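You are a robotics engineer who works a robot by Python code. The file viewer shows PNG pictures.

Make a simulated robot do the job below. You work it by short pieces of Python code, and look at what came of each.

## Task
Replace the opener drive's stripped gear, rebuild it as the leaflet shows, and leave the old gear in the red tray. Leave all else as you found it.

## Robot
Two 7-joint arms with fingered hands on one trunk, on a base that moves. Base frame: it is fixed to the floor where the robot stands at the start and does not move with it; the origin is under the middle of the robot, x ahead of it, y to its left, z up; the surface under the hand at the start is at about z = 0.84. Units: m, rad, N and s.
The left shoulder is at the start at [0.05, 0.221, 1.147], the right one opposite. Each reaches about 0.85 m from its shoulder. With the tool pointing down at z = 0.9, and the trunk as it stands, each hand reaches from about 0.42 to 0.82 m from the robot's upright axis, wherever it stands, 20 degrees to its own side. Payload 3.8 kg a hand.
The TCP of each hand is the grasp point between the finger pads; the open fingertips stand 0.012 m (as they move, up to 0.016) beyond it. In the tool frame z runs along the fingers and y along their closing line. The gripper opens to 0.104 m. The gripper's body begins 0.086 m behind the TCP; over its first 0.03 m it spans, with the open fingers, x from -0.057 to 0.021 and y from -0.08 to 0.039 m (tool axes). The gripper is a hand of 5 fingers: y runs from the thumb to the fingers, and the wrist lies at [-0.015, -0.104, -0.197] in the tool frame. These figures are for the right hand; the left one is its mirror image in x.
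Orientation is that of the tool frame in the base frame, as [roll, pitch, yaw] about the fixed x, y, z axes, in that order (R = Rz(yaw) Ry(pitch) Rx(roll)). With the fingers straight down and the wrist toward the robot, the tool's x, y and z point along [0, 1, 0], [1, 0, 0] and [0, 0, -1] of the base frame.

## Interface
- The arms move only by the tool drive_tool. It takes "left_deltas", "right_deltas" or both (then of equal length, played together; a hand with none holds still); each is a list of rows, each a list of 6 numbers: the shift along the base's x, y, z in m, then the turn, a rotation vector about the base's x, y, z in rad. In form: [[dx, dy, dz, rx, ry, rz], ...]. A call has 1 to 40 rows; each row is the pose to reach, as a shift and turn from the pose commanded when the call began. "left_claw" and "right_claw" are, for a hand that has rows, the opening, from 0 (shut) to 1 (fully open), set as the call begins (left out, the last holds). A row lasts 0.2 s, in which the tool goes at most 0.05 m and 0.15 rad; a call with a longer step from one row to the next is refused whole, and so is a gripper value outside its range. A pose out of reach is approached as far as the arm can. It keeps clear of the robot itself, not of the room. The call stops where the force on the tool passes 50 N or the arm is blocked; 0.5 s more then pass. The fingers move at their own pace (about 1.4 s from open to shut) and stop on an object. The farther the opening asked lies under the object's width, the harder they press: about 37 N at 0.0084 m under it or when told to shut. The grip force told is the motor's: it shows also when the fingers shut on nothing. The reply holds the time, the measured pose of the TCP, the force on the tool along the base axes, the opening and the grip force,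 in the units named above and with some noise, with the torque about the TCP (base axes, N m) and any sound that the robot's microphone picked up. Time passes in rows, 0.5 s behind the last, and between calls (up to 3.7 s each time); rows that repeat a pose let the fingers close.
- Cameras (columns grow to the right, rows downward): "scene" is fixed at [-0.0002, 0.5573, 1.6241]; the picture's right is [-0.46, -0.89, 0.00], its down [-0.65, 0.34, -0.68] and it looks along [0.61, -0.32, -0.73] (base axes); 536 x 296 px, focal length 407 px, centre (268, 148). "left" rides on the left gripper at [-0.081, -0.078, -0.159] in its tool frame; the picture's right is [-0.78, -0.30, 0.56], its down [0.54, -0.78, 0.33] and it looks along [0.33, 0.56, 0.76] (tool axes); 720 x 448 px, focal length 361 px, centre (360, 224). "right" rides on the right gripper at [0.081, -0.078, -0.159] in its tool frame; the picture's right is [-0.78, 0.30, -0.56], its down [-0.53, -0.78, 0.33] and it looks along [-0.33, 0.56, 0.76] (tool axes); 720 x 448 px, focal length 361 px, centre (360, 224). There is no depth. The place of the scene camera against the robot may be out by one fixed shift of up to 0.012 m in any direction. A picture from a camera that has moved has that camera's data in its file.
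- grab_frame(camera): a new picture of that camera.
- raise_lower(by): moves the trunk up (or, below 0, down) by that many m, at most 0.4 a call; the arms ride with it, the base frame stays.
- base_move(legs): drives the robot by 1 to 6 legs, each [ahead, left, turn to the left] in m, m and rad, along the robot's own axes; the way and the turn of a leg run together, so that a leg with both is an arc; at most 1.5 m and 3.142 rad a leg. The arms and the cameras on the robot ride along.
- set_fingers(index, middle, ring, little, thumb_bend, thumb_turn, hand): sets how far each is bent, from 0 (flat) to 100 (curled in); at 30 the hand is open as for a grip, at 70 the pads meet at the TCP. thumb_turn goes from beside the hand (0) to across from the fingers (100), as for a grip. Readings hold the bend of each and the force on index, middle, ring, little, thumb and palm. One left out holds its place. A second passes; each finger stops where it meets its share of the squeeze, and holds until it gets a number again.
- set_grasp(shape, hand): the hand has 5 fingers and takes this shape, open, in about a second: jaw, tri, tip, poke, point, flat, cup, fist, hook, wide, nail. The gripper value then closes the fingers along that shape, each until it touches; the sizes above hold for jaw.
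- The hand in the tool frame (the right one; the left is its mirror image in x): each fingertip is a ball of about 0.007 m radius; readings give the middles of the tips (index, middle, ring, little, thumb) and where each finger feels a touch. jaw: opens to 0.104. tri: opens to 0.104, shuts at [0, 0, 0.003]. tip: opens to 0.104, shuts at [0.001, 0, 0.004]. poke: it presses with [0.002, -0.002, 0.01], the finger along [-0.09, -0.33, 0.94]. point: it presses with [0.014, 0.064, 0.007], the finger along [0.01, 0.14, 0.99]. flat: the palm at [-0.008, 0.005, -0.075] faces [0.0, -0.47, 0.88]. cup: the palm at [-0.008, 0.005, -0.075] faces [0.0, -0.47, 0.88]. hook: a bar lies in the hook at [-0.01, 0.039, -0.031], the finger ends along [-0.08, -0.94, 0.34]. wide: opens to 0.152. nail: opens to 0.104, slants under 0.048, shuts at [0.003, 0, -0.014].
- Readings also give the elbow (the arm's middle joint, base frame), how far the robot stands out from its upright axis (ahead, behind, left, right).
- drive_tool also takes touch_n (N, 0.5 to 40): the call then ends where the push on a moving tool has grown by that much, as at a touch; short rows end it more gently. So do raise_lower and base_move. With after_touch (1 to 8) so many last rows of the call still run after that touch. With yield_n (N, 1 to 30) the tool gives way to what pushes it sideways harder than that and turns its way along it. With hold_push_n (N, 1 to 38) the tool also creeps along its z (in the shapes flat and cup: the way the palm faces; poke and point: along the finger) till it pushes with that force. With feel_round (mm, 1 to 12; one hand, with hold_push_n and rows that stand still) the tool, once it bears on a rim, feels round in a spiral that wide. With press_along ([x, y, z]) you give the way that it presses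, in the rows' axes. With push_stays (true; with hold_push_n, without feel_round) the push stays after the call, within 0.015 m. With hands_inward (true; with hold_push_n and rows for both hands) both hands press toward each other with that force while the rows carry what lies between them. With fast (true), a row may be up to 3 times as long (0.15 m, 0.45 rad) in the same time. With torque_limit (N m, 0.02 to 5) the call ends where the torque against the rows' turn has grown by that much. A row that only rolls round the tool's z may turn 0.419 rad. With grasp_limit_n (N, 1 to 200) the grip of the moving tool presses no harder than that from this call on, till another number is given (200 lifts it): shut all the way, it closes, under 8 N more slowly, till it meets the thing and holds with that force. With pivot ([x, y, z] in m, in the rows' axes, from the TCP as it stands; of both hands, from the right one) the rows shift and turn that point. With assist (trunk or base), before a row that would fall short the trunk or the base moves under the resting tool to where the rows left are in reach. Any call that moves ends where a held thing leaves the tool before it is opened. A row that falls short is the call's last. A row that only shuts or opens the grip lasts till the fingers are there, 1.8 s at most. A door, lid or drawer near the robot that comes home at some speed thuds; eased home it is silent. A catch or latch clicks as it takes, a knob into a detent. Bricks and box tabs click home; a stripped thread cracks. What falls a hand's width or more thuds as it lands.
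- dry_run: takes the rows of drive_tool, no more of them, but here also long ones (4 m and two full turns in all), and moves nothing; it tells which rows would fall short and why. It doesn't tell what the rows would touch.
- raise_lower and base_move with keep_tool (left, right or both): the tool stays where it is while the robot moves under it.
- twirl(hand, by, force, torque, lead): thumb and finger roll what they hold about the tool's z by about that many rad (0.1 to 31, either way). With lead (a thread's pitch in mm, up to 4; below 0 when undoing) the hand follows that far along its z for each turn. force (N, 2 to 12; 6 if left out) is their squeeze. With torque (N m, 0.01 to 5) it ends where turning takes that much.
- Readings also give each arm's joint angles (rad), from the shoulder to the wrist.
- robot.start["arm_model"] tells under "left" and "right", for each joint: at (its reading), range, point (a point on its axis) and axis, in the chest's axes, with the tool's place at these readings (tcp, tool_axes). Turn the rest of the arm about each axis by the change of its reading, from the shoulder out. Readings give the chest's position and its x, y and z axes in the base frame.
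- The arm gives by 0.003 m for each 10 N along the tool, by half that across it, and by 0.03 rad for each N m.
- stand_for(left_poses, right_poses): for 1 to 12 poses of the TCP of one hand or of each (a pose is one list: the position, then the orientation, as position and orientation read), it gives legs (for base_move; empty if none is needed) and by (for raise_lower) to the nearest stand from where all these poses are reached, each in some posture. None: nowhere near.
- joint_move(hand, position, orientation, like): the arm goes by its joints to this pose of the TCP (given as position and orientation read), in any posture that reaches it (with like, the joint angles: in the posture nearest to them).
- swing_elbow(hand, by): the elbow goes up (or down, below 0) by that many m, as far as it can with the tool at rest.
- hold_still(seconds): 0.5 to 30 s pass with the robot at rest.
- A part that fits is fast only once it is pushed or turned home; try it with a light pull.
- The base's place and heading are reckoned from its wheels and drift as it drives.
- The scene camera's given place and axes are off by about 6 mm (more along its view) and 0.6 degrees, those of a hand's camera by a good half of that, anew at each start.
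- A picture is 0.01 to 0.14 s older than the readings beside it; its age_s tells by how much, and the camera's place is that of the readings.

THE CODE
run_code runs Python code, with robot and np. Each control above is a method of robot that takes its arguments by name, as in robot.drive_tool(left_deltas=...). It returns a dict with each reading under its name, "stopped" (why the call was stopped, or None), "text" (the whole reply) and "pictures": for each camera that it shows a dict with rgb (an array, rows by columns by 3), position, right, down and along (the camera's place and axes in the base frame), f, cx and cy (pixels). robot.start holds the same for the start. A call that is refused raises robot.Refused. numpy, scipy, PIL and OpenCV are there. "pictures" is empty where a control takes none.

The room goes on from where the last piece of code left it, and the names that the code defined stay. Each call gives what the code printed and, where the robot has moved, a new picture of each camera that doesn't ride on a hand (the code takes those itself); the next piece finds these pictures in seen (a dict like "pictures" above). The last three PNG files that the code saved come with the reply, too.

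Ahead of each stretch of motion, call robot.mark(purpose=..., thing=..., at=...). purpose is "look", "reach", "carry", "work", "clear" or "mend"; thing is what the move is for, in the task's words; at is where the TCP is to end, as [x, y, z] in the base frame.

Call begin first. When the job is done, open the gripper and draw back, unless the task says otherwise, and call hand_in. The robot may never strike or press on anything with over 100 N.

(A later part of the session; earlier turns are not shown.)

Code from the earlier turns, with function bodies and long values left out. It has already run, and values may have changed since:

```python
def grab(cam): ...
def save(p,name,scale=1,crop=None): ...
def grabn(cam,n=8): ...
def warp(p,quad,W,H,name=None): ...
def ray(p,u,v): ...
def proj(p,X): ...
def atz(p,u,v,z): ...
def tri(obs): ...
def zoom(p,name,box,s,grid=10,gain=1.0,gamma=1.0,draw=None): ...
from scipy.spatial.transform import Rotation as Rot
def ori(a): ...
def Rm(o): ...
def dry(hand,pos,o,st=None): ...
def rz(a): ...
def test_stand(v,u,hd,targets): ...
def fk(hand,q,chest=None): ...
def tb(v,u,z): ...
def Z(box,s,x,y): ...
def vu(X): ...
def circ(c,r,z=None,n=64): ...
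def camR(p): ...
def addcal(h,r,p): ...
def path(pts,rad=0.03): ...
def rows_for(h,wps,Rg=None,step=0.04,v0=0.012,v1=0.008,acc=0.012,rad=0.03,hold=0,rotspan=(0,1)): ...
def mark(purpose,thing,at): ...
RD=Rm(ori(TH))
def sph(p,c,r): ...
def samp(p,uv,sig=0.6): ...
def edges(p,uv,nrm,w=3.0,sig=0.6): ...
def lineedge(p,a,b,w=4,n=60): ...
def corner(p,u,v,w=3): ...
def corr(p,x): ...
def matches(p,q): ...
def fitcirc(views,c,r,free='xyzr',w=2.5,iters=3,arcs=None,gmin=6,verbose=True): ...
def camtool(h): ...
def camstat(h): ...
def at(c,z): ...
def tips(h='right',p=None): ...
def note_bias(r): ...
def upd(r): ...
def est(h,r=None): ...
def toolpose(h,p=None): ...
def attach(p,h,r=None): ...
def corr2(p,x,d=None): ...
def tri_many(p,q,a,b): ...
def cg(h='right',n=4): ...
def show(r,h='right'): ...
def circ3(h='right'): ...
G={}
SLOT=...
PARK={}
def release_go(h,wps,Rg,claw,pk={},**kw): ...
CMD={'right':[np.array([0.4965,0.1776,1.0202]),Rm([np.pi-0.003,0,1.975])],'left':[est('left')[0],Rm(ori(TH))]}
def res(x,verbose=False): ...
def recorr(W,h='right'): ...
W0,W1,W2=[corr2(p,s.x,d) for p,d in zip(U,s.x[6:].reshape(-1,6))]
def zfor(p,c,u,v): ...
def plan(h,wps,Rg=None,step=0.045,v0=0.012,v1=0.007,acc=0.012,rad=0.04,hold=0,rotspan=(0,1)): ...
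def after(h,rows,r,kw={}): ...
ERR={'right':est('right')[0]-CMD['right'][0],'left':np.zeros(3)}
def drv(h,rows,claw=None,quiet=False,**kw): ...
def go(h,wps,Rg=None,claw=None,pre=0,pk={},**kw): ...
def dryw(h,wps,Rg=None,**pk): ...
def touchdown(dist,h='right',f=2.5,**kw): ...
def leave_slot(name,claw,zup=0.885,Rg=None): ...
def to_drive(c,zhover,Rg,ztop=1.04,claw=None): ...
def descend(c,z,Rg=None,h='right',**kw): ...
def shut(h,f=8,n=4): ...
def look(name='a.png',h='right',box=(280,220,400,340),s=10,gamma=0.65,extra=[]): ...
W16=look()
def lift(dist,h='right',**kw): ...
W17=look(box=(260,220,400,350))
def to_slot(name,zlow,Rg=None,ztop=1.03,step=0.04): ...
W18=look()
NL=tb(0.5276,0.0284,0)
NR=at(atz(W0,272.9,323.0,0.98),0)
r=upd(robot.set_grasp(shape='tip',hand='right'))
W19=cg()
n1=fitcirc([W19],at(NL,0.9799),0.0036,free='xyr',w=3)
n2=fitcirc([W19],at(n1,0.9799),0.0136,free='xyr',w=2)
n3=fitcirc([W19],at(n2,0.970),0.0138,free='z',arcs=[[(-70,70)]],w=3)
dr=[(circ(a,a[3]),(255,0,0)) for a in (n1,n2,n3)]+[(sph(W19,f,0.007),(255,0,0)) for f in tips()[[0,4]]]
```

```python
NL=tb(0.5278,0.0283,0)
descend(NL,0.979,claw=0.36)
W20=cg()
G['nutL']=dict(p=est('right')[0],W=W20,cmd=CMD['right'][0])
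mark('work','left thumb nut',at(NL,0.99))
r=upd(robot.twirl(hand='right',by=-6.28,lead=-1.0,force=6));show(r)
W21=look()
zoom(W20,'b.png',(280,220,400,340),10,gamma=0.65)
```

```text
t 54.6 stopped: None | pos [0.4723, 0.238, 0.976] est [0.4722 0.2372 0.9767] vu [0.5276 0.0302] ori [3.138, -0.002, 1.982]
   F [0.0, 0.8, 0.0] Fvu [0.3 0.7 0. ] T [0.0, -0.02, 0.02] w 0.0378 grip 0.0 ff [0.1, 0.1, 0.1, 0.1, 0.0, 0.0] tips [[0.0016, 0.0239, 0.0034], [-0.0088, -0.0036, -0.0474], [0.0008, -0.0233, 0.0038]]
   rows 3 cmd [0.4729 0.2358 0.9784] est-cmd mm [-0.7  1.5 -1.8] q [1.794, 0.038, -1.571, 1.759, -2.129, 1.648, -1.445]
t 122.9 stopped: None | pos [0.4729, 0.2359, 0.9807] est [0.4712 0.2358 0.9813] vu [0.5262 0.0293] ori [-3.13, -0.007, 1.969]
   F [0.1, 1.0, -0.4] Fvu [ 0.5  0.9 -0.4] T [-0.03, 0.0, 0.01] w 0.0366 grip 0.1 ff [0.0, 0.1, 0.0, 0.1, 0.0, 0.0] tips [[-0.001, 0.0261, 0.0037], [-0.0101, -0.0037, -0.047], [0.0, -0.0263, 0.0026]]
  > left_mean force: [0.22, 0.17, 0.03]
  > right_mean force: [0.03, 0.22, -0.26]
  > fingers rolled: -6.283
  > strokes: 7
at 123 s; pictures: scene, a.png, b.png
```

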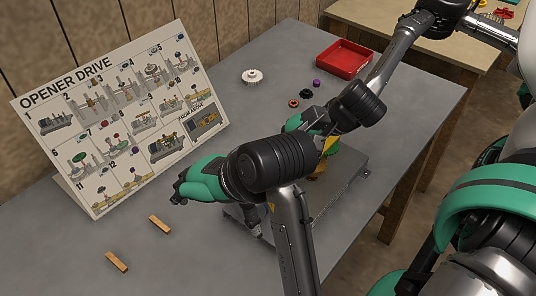

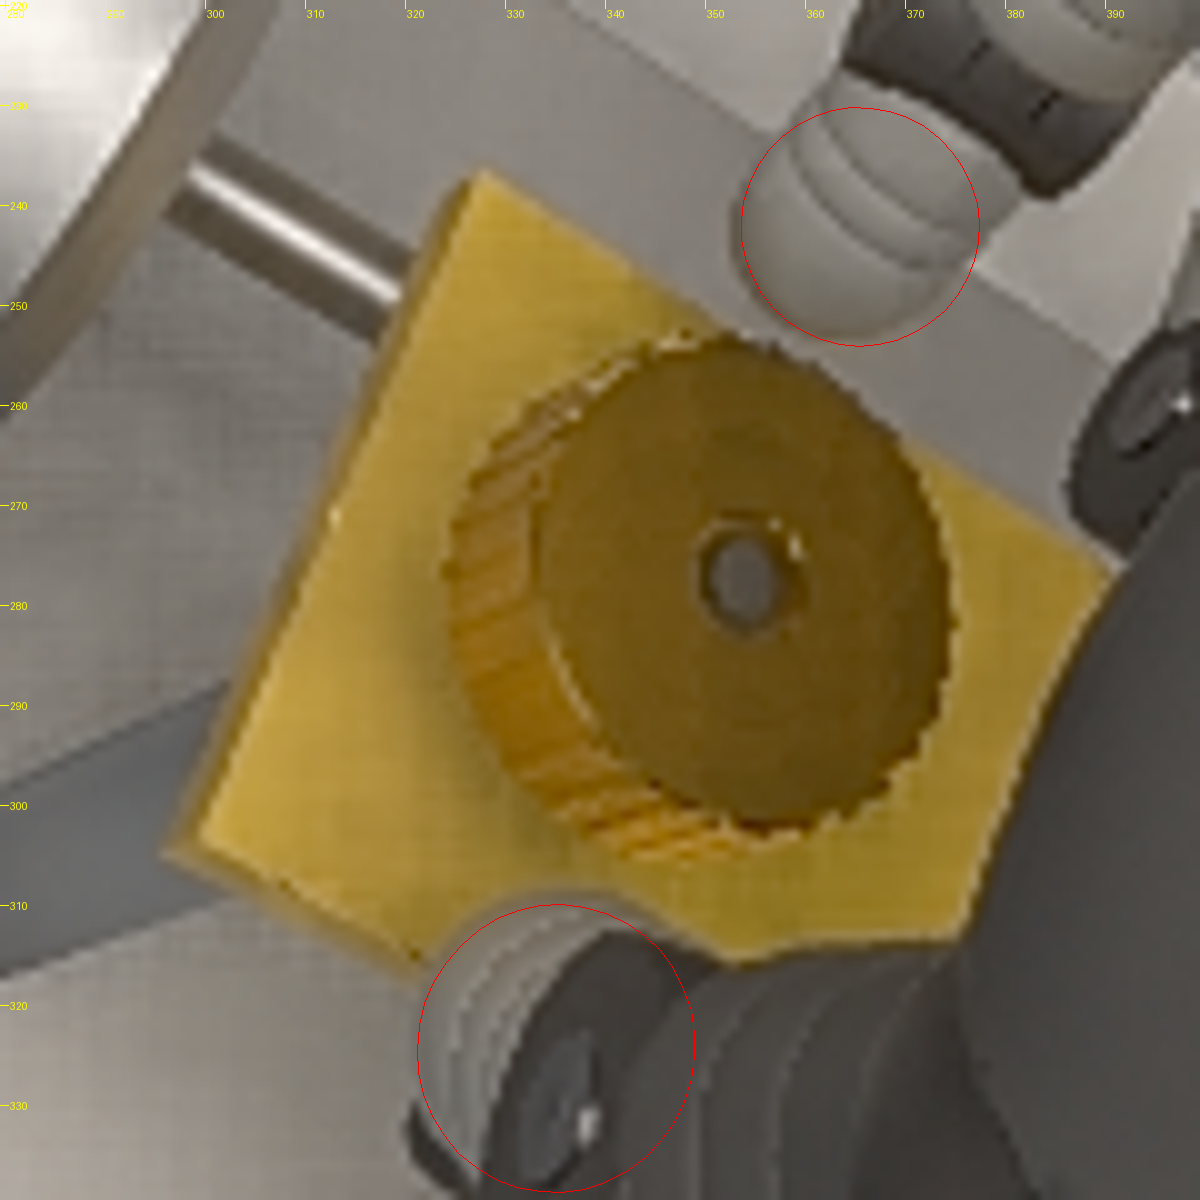

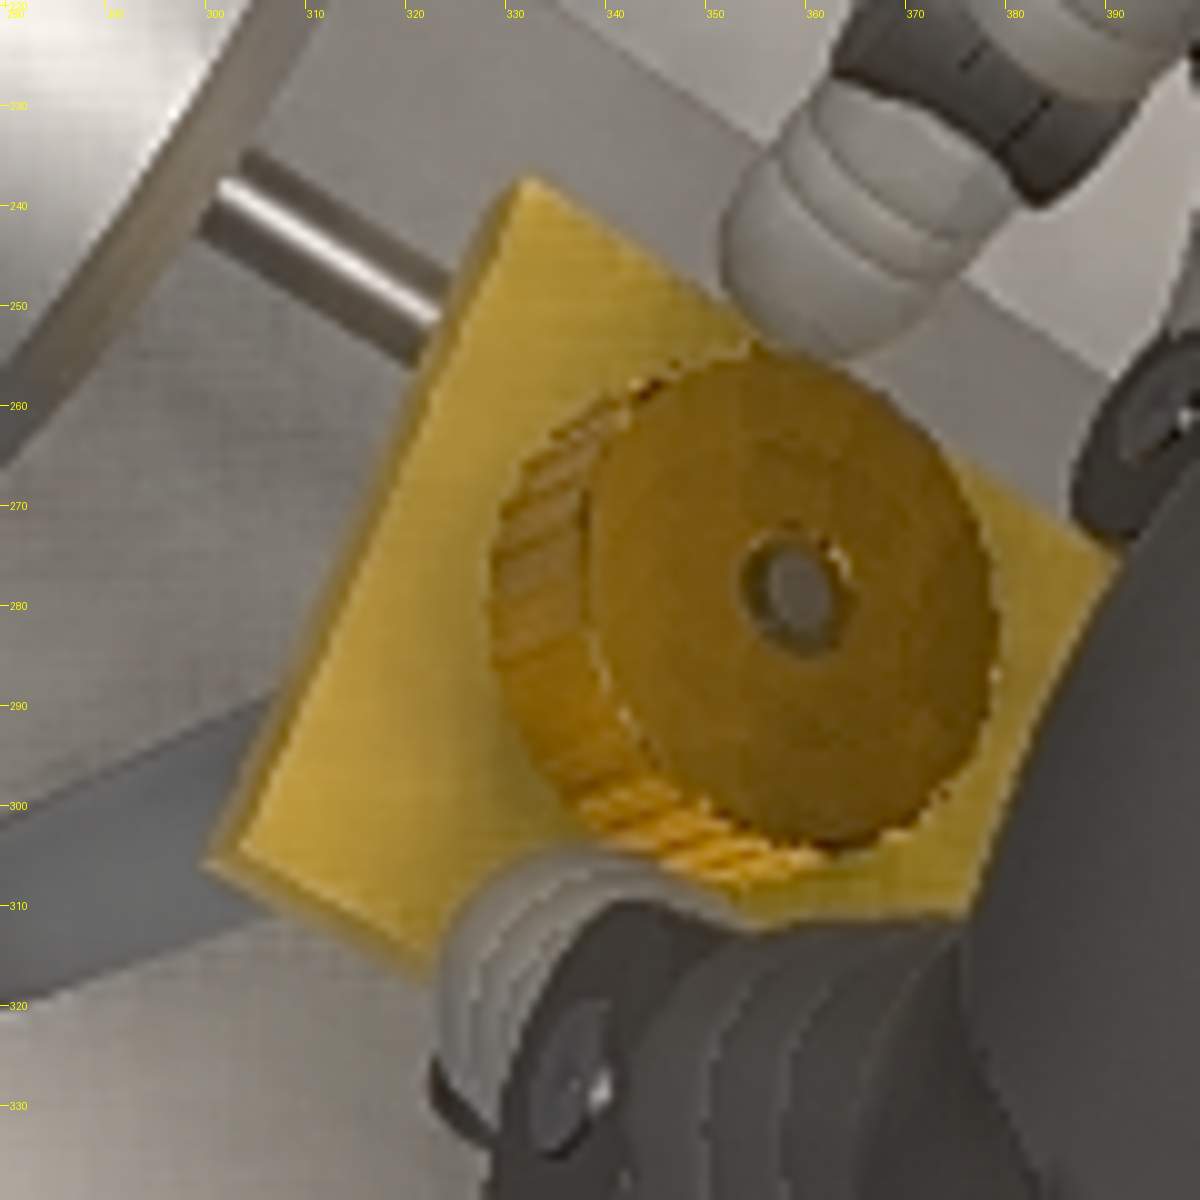

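```python
import time
t0=time.time()
r=upd(robot.twirl(hand='right',by=-19,lead=-1.0,force=8));show(r)
print(time.time()-t0)
W22=look()
```

```text
t 190.5 stopped: None | pos [0.4728, 0.2358, 0.9843] est [0.4728 0.2358 0.9843] vu [0.5276 0.0287] ori [-3.141, 0.005, 2.852]
   F [0.1, 0.4, 0.1] Fvu [0.3 0.3 0.1] T [-0.01, 0.03, 0.02] w 0.0325 grip 0.0 ff [0.0, 0.1, 0.1, 0.0, 0.0, 0.0] tips [[0.0, 0.0236, 0.0044], [-0.008, -0.0039, -0.0467], [-0.0004, -0.0241, 0.003]]
  > left_mean force: [0.01, -0.22, -0.09]
  > right_mean force: [-0.23, -0.1, -0.05]
  > fingers rolled: -7.156
  > strokes: 7
174.22531485557556
at 191 s; pictures: scene, a.png
```

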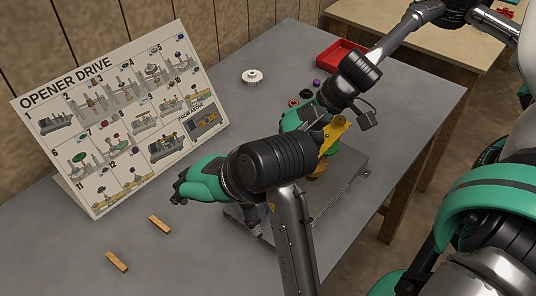

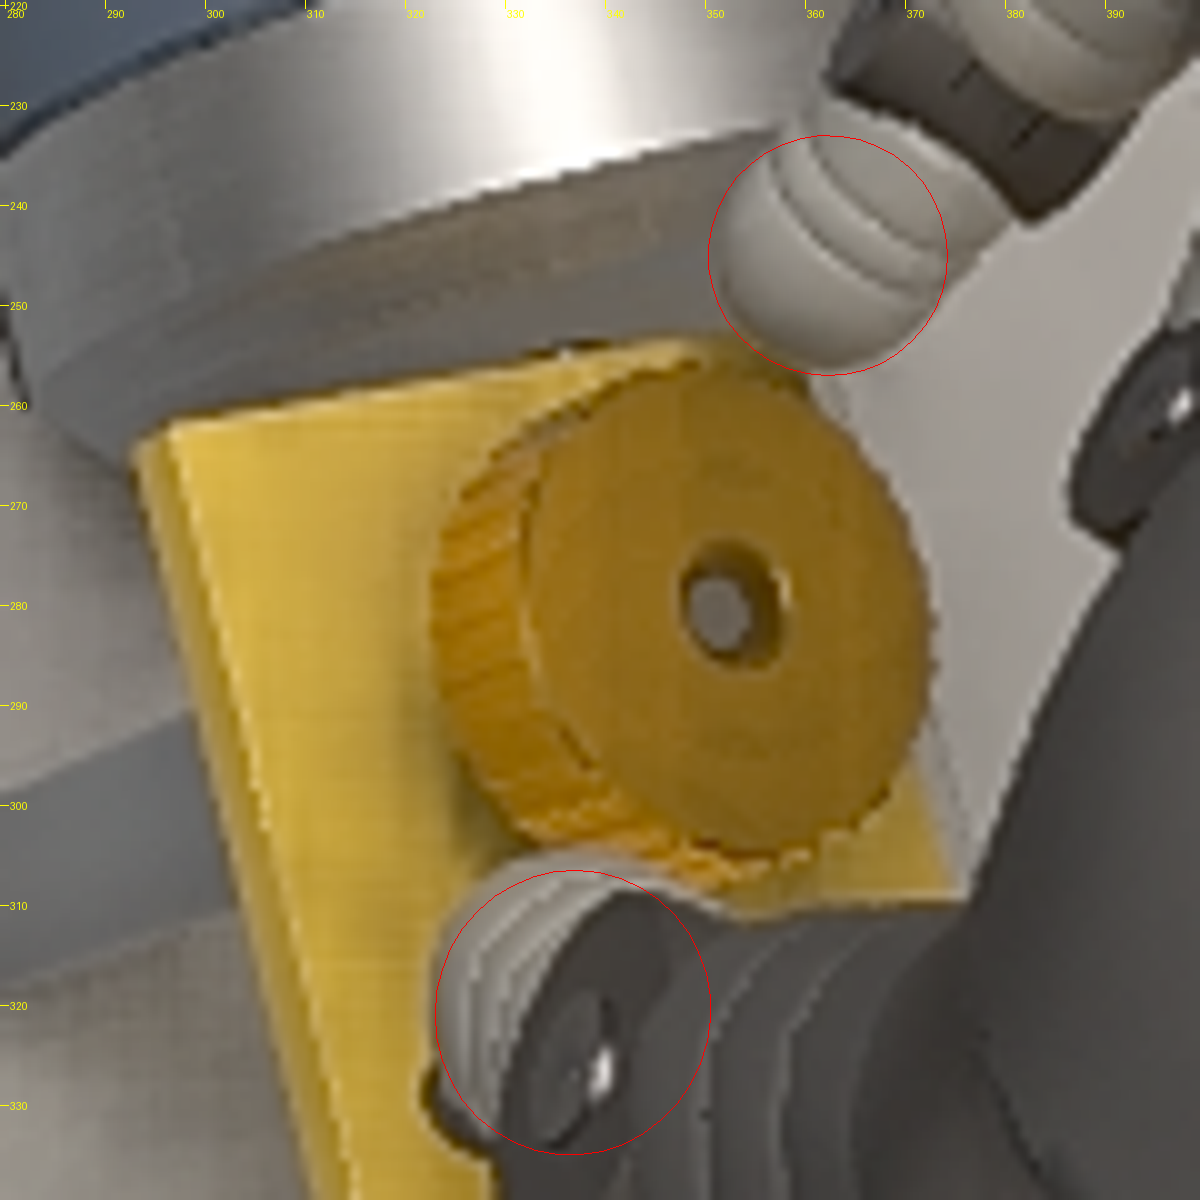

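```python
def RY(yaw): return Rm([np.pi,0,yaw])
def resync(h='right'):
    e,Rt=est(h); CMD[h]=[e.copy(),Rt]; ERR[h]=np.zeros(3)
resync()
def turnrows(h,pos,yaw,n,first=None):
    p0,R0=CMD[h]; rv=Rot.from_matrix(RY(yaw)@R0.T).as_rotvec(); d=np.array(pos)-p0
    return [list(np.r_[d*min(1,(i+1)/(first or n)),rv*(i+1)/n]) for i in range(n)]
for y in (1.1,1.25,3.05,3.2):
    print(y,robot.dry_run(right_deltas=[[float(x) for x in w] for w in turnrows('right',at(NL,0.9812),y,5)])['text'].split('\n')[0][:200])
def unstroke(c,z,y0=1.25,y1=3.05,f=8,back=True):
    if back:
        rows=turnrows('right',at(c,z),y0,5,first=2); drv('right',[list(np.r_[rows[1][:3],0,0,0])]+rows,claw=0.37,quiet=True)
        print(' back',vu(est('right')[0]),end=' ')
    r=drv('right',[[0,0,0]]*2,claw=0.0,grasp_limit_n=f,quiet=True); print('grip',r['right_finger forces'][0],r['right_finger forces'][4],r['right_width'],np.array(r['right_force']).round(1),end=' ')
    rows=turnrows('right',at(c,z+(y1-y0)/6.283*0.001),y1,6); up=list(np.array(rows[-1])+[0,0,0.0035,0,0,0])
    r=drv('right',rows+[up,up,up],quiet=True)
    print('| t',r['t'],r['stopped'],vu(est('right')[0]),'F',r.get('right_mean force'),r['right_force'],'ff',r['right_finger forces'][0],r['right_finger forces'][4],[l for l in r['text'].split('\n') if l.startswith('heard')])
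    return r
zc=0.9812
r=unstroke(NL,zc); zc+=0.0003
W23=look()
```

```text
1.1 every row is in reach
1.25 every row is in reach
3.05 every row is in reach
3.2 every row is in reach
 back [0.5273 0.0275 0.9805] grip 7.5 7.7 0.0232 [ 0.2  0.7 -0.3] | t 195.9 None [0.5272 0.0275 0.9824] F [-0.06, 1.2, -5.02] [-0.9, 1.5, -6.0] ff 7.6 6.2 []
at 196 s; pictures: scene, a.png
```

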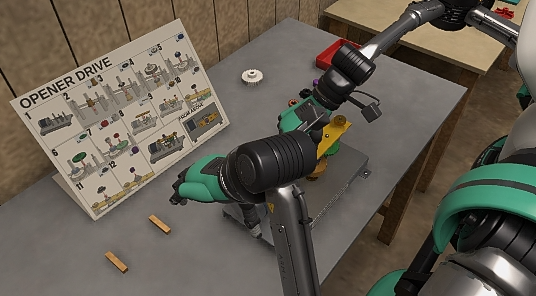

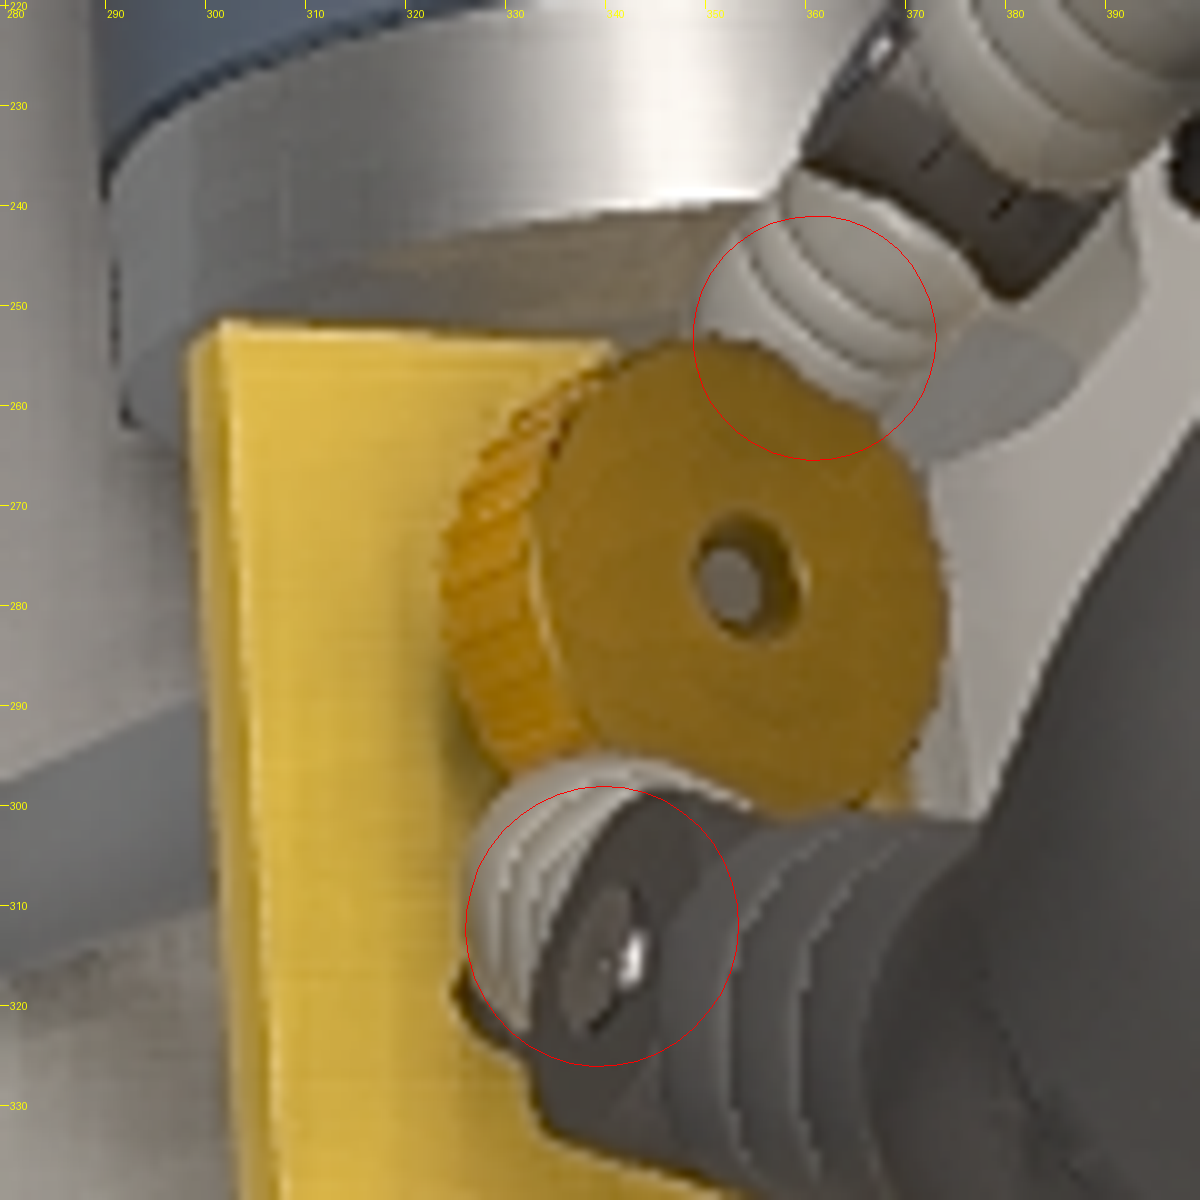

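```python
NS={'L':13.44+1.8}
for i in range(10):
    r=unstroke(NL,zc); zc+=0.000287; NS['L']+=1.8
    if r['stopped'] or r['right_mean force'][2]>-2.0: break
print(NS,zc)
W23=look()
```

```text
back [0.5274 0.0282 0.9809] grip 8.0 6.9 0.0192 [1.1 0.3 0.2] | t 200.8 None [0.5283 0.0284 0.9831] F [-0.68, 0.88, -3.87] [-2.2, 0.2, -4.5] ff 7.3 6.9 []
 back [0.5281 0.028  0.981 ] grip 8.1 6.6 0.0209 [ 2.6  1.5 -0.9] | t 206.2 None [0.5287 0.0288 0.9833] F [-1.36, 0.64, -6.2] [-1.2, 1.0, -7.2] ff 7.2 6.0 []
 back [0.5287 0.0276 0.9821] grip 8.3 6.7 0.0214 [ 1.9  0.  -0.2] | t 211.4 None [0.529  0.0287 0.9835] F [-1.26, 1.03, -5.79] [-1.1, 2.2, -7.0] ff 6.9 5.7 []
 back [0.5273 0.0275 0.9824] grip 5.3 4.3 0.0202 [1.3 0.1 0.7] | t 216.9 None [0.5266 0.0278 0.9835] F [0.15, 1.74, -4.38] [0.4, 2.9, -4.8] ff 8.4 6.0 []
 back [0.5285 0.0273 0.9823] grip 7.8 7.8 0.0209 [0.6 1.1 0.2] | t 222.3 None [0.527  0.0274 0.9835] F [-0.26, 0.84, -3.38] [-1.0, -0.3, -3.2] ff 7.8 6.9 []
 back [0.5264 0.028  0.9812] grip 7.7 6.8 0.0221 [ 0.8 -0.8  1.1] | t 227.5 None [0.5273 0.0281 0.9838] F [-0.26, 1.42, -5.99] [0.0, 0.7, -5.4] ff 7.7 5.8 []
 back [0.5265 0.029  0.9833] grip 6.8 7.2 0.0232 [-0.8 -0.3 -0.2] | t 233.0 None [0.5276 0.0288 0.9861] F [-0.54, -0.24, -0.46] [-0.9, -0.4, -0.4] ff 7.3 7.6 []
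{'L': 27.840000000000003} 0.9835090000000002
at 233 s; pictures: scene, a.png
```

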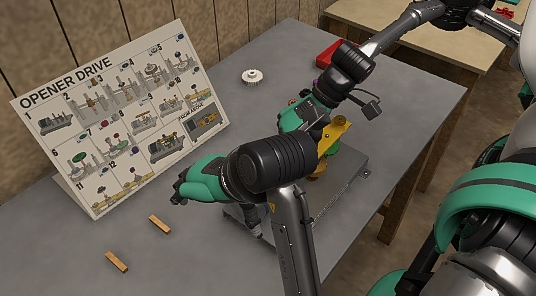

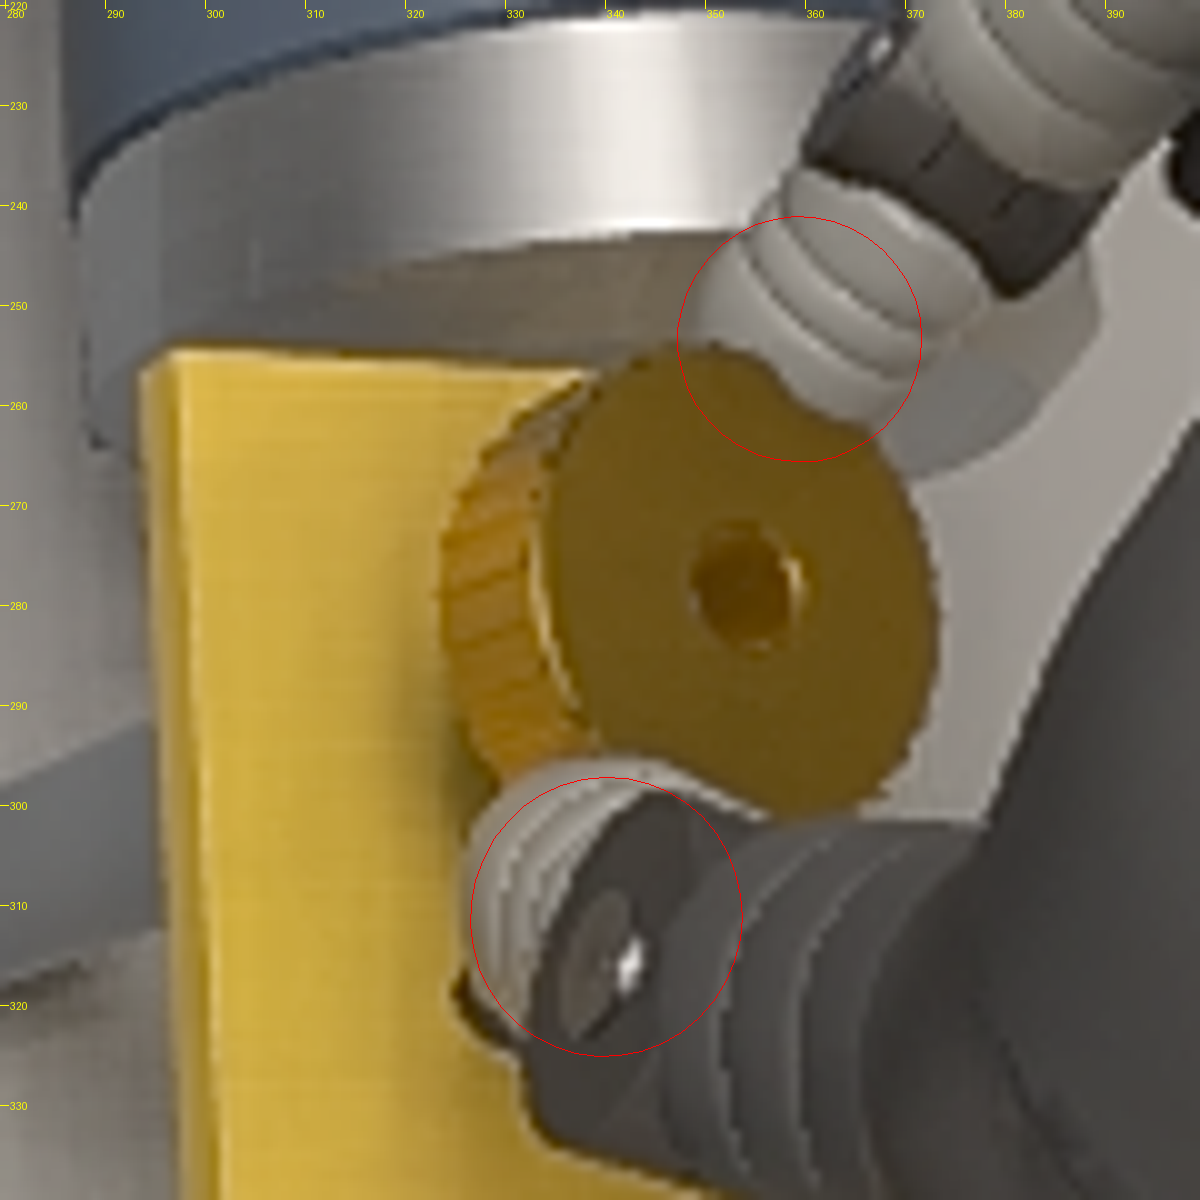

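```python
mark('carry','left thumb nut',at(SLOT['nutL'],0.856))
lift(0.032)
W24=look(box=(260,220,400,350))
```

```text
t 234.3 stopped: None | pos [0.4726, 0.2365, 1.0175] est [0.4725 0.2362 1.0175] vu [0.5274 0.0291] ori [-3.139, 0.0, 3.053]
   F [-0.5, -0.4, -0.4] Fvu [-0.6 -0.2 -0.4] T [0.0, 0.03, 0.01] w 0.0225 grip 8.2 ff [7.4, 0.0, 0.0, 0.0, 7.5, 0.0] tips [[0.0003, 0.0172, 0.0035], [-0.0082, -0.0032, -0.0574], [-0.0001, -0.019, 0.0025]]
  > right_touch: [[0.0009, 0.0126, 0.0037], -, -, -, [0.0005, -0.014, 0.0027]]
   rows 5 cmd [0.4732 0.2356 1.019 ] est-cmd mm [-0.6  0.6 -1.5] q [1.873, 0.309, -1.553, 1.787, -1.686, 1.019, -2.655]
at 234 s; pictures: scene, a.png
```

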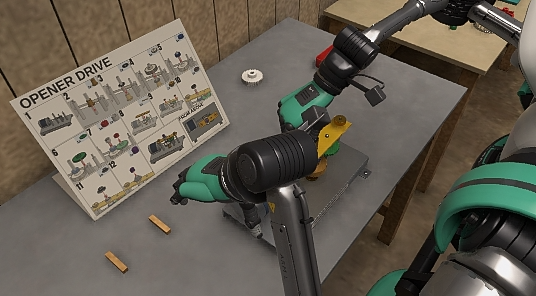

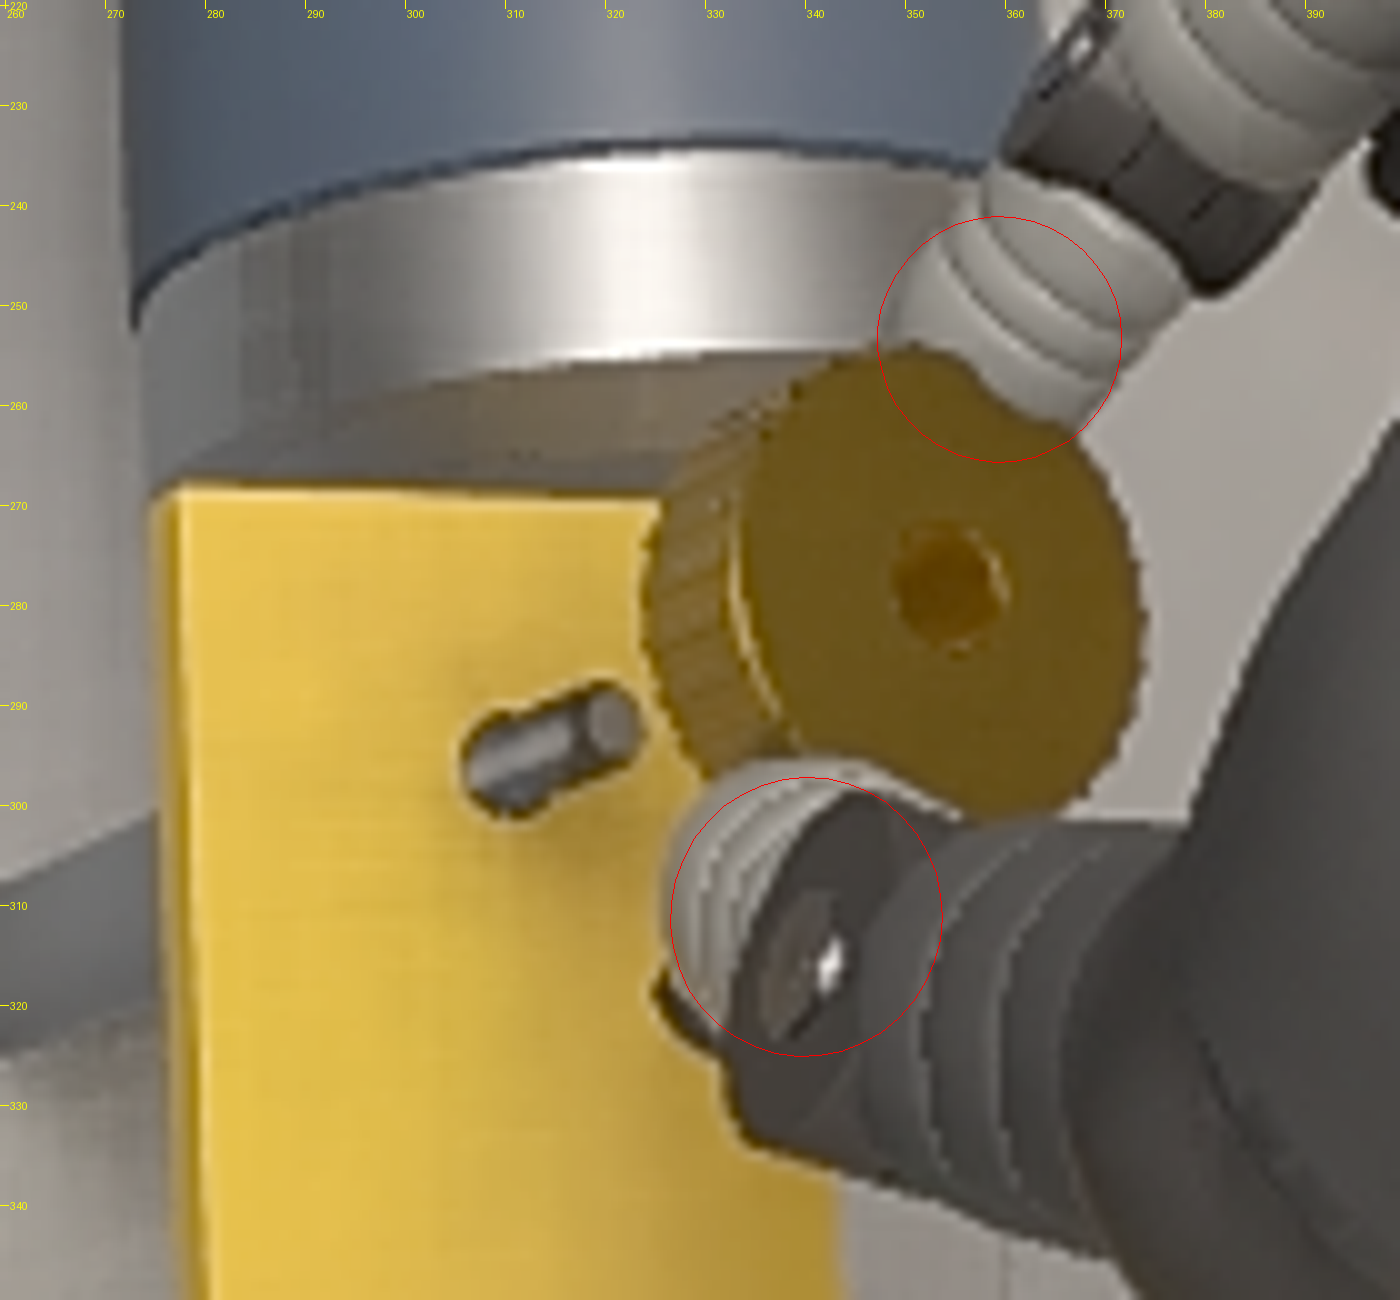

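```python
G['nutL']['held']=W24
to_slot('nutL',0.868,RD,ztop=1.035,step=0.035)
r=touchdown(0.018)
W25=look()
PARK['nutL']=dict(p=est('right')[0],W=W25,cmd=CMD['right'][0])
```

```text
t 237.4 stopped: None | pos [0.7429, 0.1247, 0.8673] est [0.7439 0.1238 0.8678] vu [ 0.7318 -0.1818] ori [-3.139, 0.001, 1.98]
   F [0.7, 0.0, -0.5] Fvu [ 0.6 -0.3 -0.5] T [0.0, 0.0, -0.03] w 0.0225 grip 8.9 ff [7.5, 0.0, 0.0, 0.0, 7.4, 0.1] tips [[-0.0001, 0.018, 0.0039], [-0.0081, -0.0024, -0.0592], [-0.0007, -0.0194, 0.0026]]
  > right_touch: [[-0.0004, 0.0127, 0.0035], -, -, -, [-0.001, -0.0137, 0.0025]]
   rows 14 cmd [0.7414 0.1247 0.868 ] est-cmd mm [ 2.4 -0.9 -0.2] q [1.702, 0.48, -1.803, 1.454, -2.168, 1.03, -1.929]
t 239.1 stopped: stopped in row 5 (right hand): the force on the tool changed by as much as was asked; the commanded pose now lies on the row's line, as far along as the tool got | pos [0.7414, 0.1262, 0.8558] est [0.7419 0.1257 0.8554] vu [ 0.7308 -0.1793] ori [-3.14, 0.003, 1.983]
   F [-0.2, 0.1, 0.4] Fvu [-0.1  0.2  0.4] T [-0.04, -0.03, 0.01] w 0.0205 grip 7.6 ff [6.9, 0.0, 0.0, 0.0, 7.0, 0.0] tips [[-0.0001, 0.018, 0.0039], [-0.0081, -0.0024, -0.0592], [0.0004, -0.0177, 0.0025]]
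  > right_touch: [[-0.0003, 0.0143, 0.004], -, -, -, [0.0006, -0.0132, 0.0024]]
  > stopped in row 5 (right hand): the force on the tool changed by as much as was asked; the commanded pose now lies on the row's line, as far along as the tool got
   rows 5 cmd [0.7414 0.1247 0.8556] est-cmd mm [ 0.5  1.  -0.2] q [1.681, 0.469, -1.812, 1.442, -2.189, 1.014, -1.916]
at 239 s; pictures: scene, a.png
```

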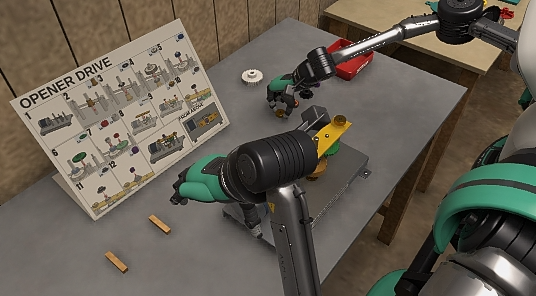

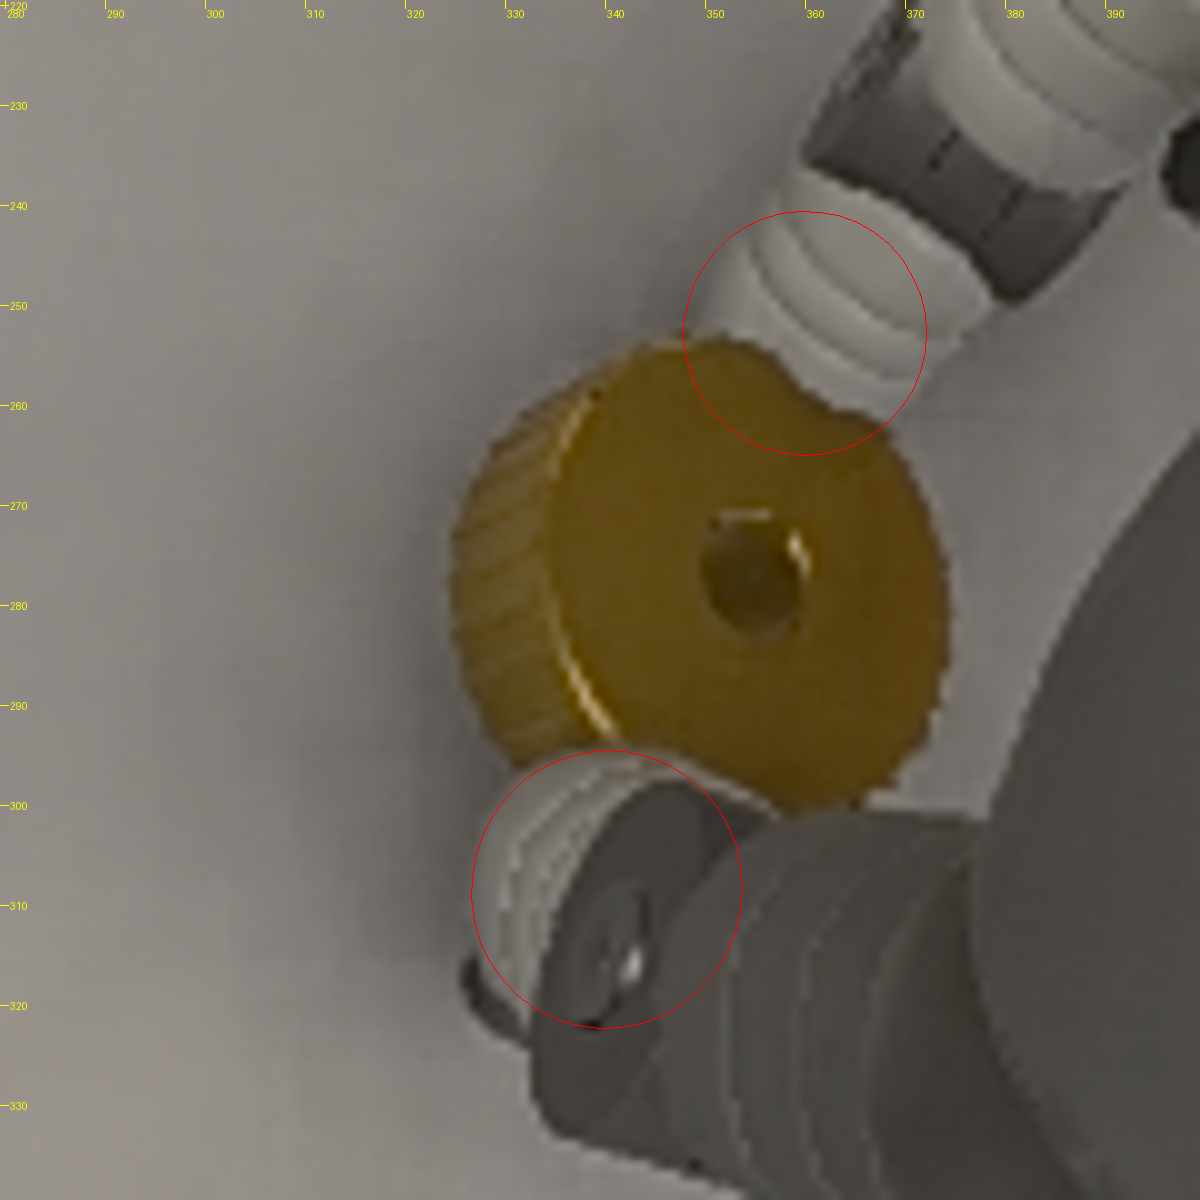

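```python
PARK['nutL']['W2']=leave_slot('left thumb nut',0.40)
NR=tb(0.528,-0.1345,0)
mark('reach','right thumb nut',at(NR,0.979))
to_drive(NR,1.005,RY(1.2),ztop=1.02)
W26=cg()
n2=fitcirc([W26],at(NR,0.9799),0.0137,free='xyr',w=3)
n3=fitcirc([W26],at(n2,0.971),0.0138,free='z',arcs=[[(-70,70)]],w=3)
dr=[(circ(a,a[3]),(255,0,0)) for a in (n2,n3)]+[(sph(W26,f,0.007),(255,0,0)) for f in tips()[[0,4]]]
zoom(W26,'a.png',(270,210,400,350),9,gamma=0.7,draw=dr);save(W26,'b.png',2)
for y in (2.8,2.9,3.0,3.1):
    print(y,robot.dry_run(right_deltas=[[float(x) for x in w] for w in turnrows('right',at(NR,0.979),y,6)])['text'].split('\n')[0][:200])
```

```text
t 243.7 stopped: None | pos [0.5396, 0.0897, 1.0042] est [0.5396 0.0897 1.0042] vu [ 0.5308 -0.132 ] ori [-3.141, -0.001, 1.202]
   F [-0.4, -0.4, -0.9] Fvu [-0.5 -0.2 -0.9] T [-0.01, 0.01, 0.0] w 0.0409 grip 0.1 ff [0.1, 0.0, 0.1, 0.0, 0.0, 0.1] tips [[0.0, 0.0273, 0.0037], [-0.0082, -0.0044, -0.0477], [0.0003, -0.029, 0.0035]]
   rows 10 cmd [0.538  0.0863 1.005 ] est-cmd mm [ 1.6  3.4 -0.8] q [2.236, 0.279, -1.868, 1.957, -1.604, 1.726, -0.796]
circle [0.5379 0.0876 0.9799 0.0135] vu [ 0.5285 -0.1332  0.9799] med 0.22 n 90
circle [0.5379 0.0876 0.9708 0.0138] vu [ 0.5285 -0.1332  0.9708] med 0.21 n 47
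2.8 every row is in reach
2.9 every row is in reach
3.0 every row is in reach
3.1 every row is in reach
at 244 s; pictures: scene, a.png, b.png
```

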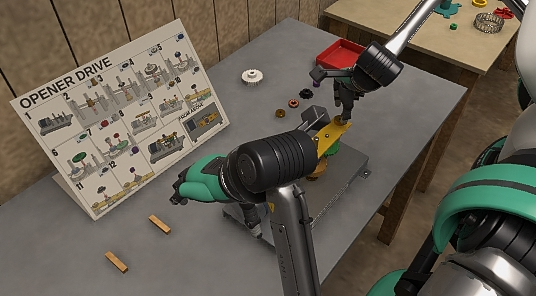

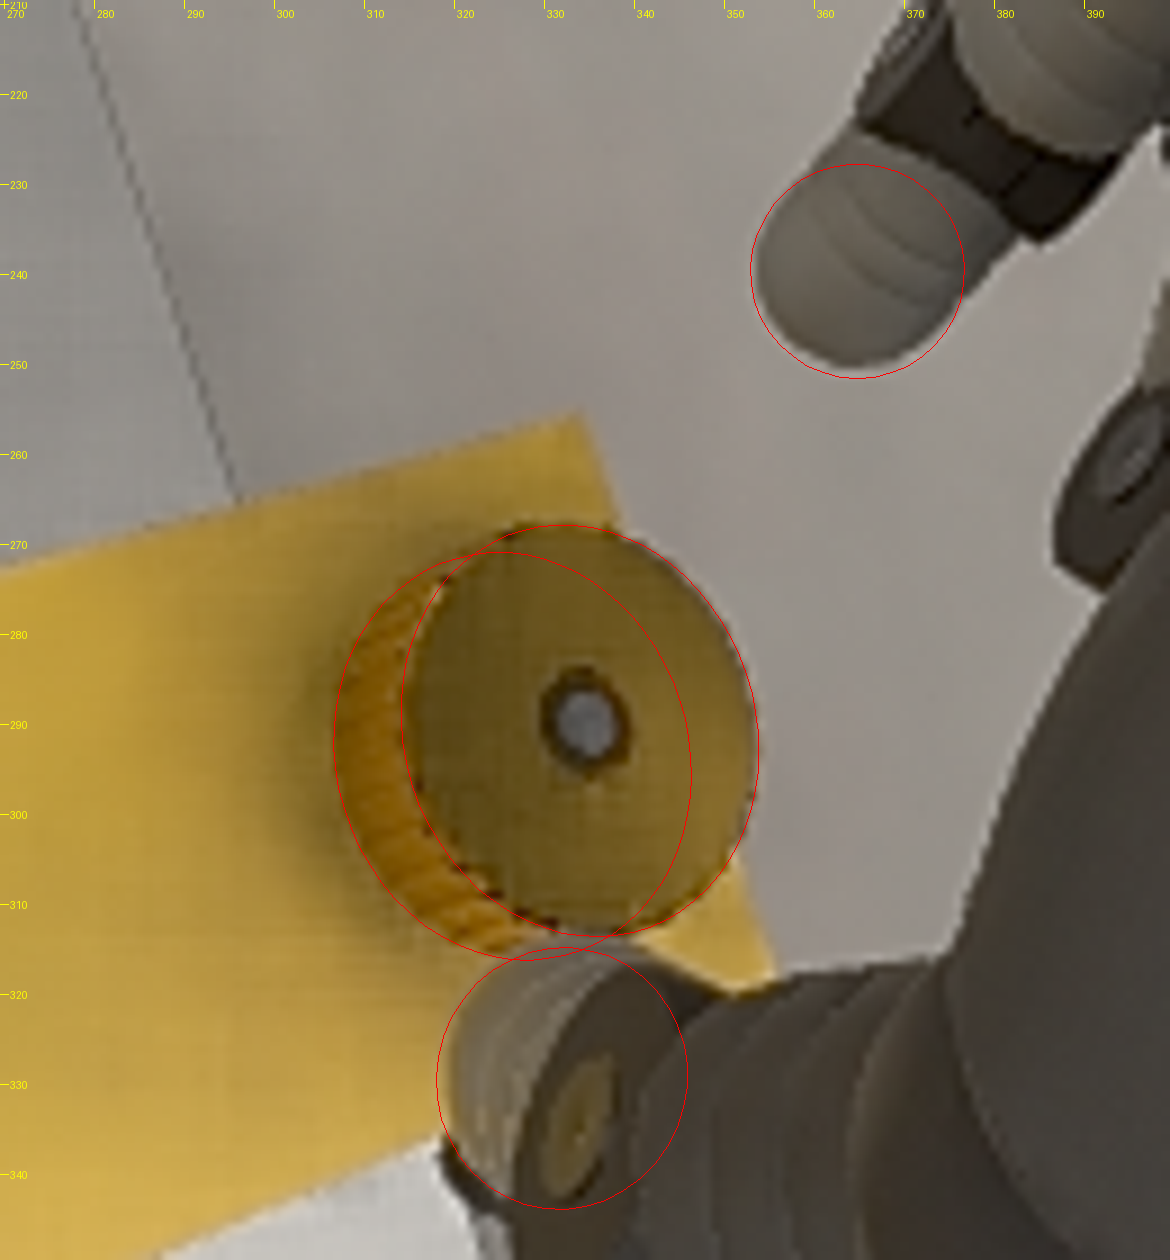

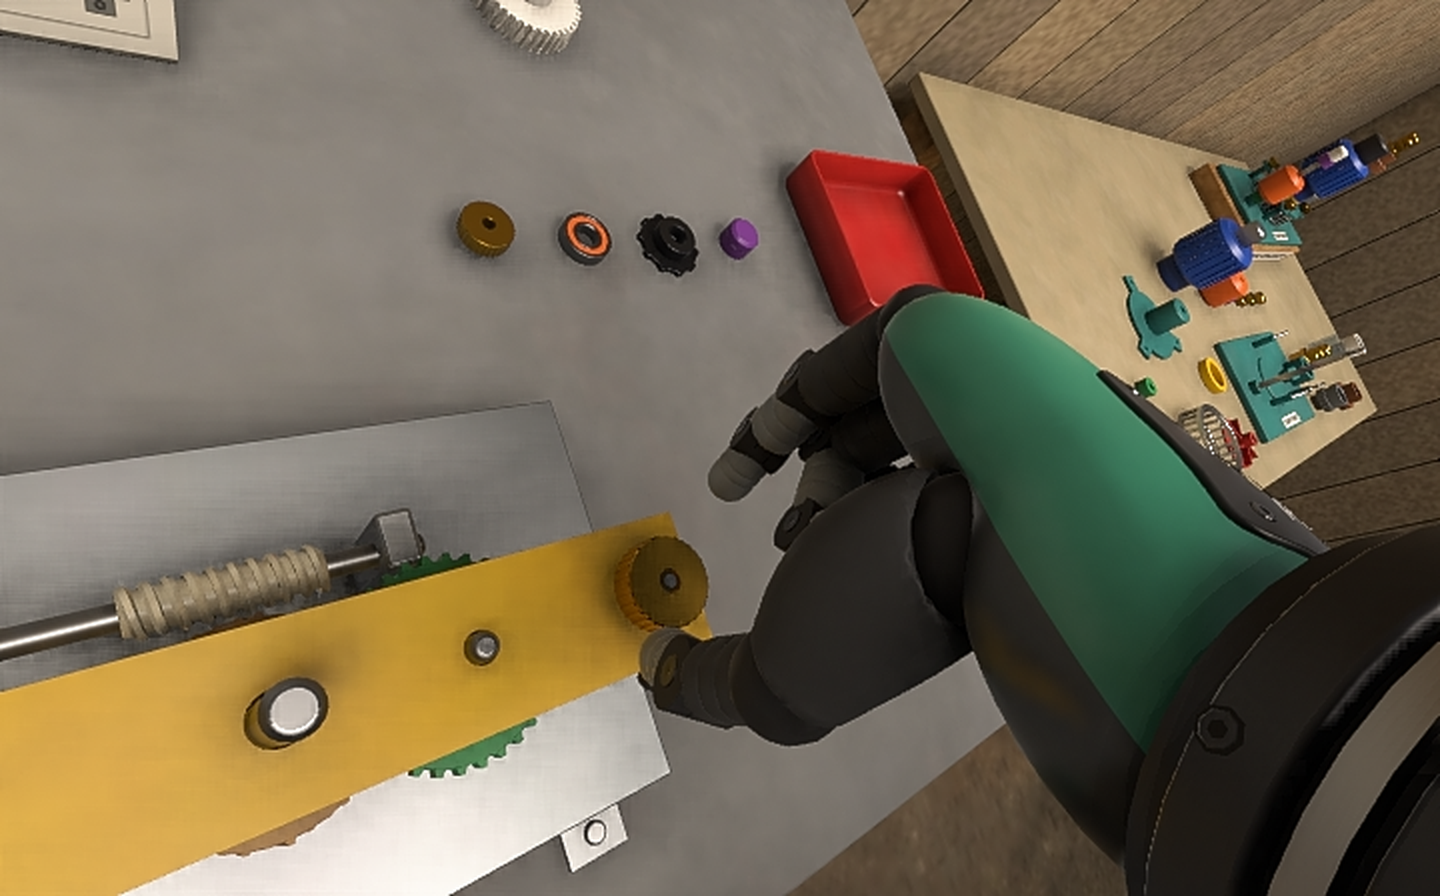

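```python
NR=tb(0.5283,-0.1337,0)
go('right',[at(NR,0.995),at(NR,0.979)],RY(1.2),claw=0.37,pk=dict(step=0.012,v1=0.005))
G['nutR']=dict(p=est('right')[0],W=cg(),cmd=CMD['right'][0])
mark('work','right thumb nut',at(NR,0.987))
def unstroke(c,z,y0=1.2,y1=3.05,f=8,back=True,pull=True):
    if back:
        rows=turnrows('right',at(c,z),y0,5,first=2); drv('right',[list(np.r_[rows[1][:3],0,0,0])]+rows,claw=0.37,quiet=True)
        print(' back',vu(est('right')[0]),end=' ')
    r=drv('right',[[0,0,0]]*2,claw=0.0,grasp_limit_n=f,quiet=True); print('grip',r['right_finger forces'][0],r['right_finger forces'][4],r['right_width'],np.array(r['right_force']).round(1),end=' ')
    rows=turnrows('right',at(c,z+(y1-y0)/6.283*0.001),y1,6); up=list(np.array(rows[-1])+[0,0,0.0035,0,0,0])
    r=drv('right',rows+([up,up,up] if pull else []),quiet=True)
    print('| t',r['t'],r['stopped'],vu(est('right')[0]),'F',r.get('right_mean force'),r['right_force'],'T',r['right_ft_torque'][2],'ff',r['right_finger forces'][0],r['right_finger forces'][4],[l for l in r['text'].split('\n') if l.startswith('heard')])
    return r
zc=0.979; NS['R']=0
for i in range(4):
    r=unstroke(NR,zc,back=i>0,pull=False); zc+=0.000295; NS['R']+=1.85
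    if r['stopped']: break
W27=look()
zoom(G['nutR']['W'],'b.png',(280,220,400,340),10,gamma=0.65)
```

```text
t 244.8 stopped: None | pos [0.5391, 0.0886, 0.9774] est [0.54   0.088  0.9776] vu [ 0.5305 -0.1337] ori [-3.14, 0.002, 1.203]
   F [-0.6, -0.2, 0.9] Fvu [-0.6  0.1  0.9] T [0.03, 0.03, -0.01] w 0.0369 grip 0.1 ff [0.0, 0.1, 0.1, 0.1, 0.4, 0.1] tips [[-0.0002, 0.0259, 0.0034], [-0.0092, -0.0039, -0.0465], [-0.0003, -0.0274, 0.003]]
  > right_touch: [-, -, -, -, [0.0043, -0.0316, 0.0117]]
   rows 3 cmd [0.5379 0.0871 0.979 ] est-cmd mm [ 2.1  0.8 -1.4] q [2.194, 0.264, -1.92, 1.967, -1.648, 1.681, -0.757]
grip 5.6 7.2 0.0246 [-2.  -0.5  0.9] | t 248.3 None [ 0.5279 -0.1329  0.9773] F None [-3.0, 0.8, 2.0] T -0.03 ff 6.8 7.3 []
 back [ 0.5286 -0.1336  0.9779] grip 0.1 2.5 0.0303 [-1.3  0.1  2.2] | t 253.9 None [ 0.5274 -0.1333  0.9785] F None [-3.4, -1.7, 0.9] T -0.05 ff 4.2 7.5 []
 back [ 0.5287 -0.1324  0.977 ] grip 3.3 0.9 0.0211 [ 0.5 -0.8  2.3] | t 259.7 None [ 0.5277 -0.1326  0.9789] F None [-4.5, -0.5, 0.8] T -0.05 ff 8.0 9.2 []
 back [ 0.5294 -0.1329  0.9799] grip 8.6 7.2 0.0191 [ 0.1 -1.  -0.2] | t 266.1 None [ 0.528  -0.1328  0.9784] F None [-1.2, 0.4, 1.0] T -0.03 ff 9.4 8.1 []
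at 266 s; pictures: scene, a.png, b.png
```

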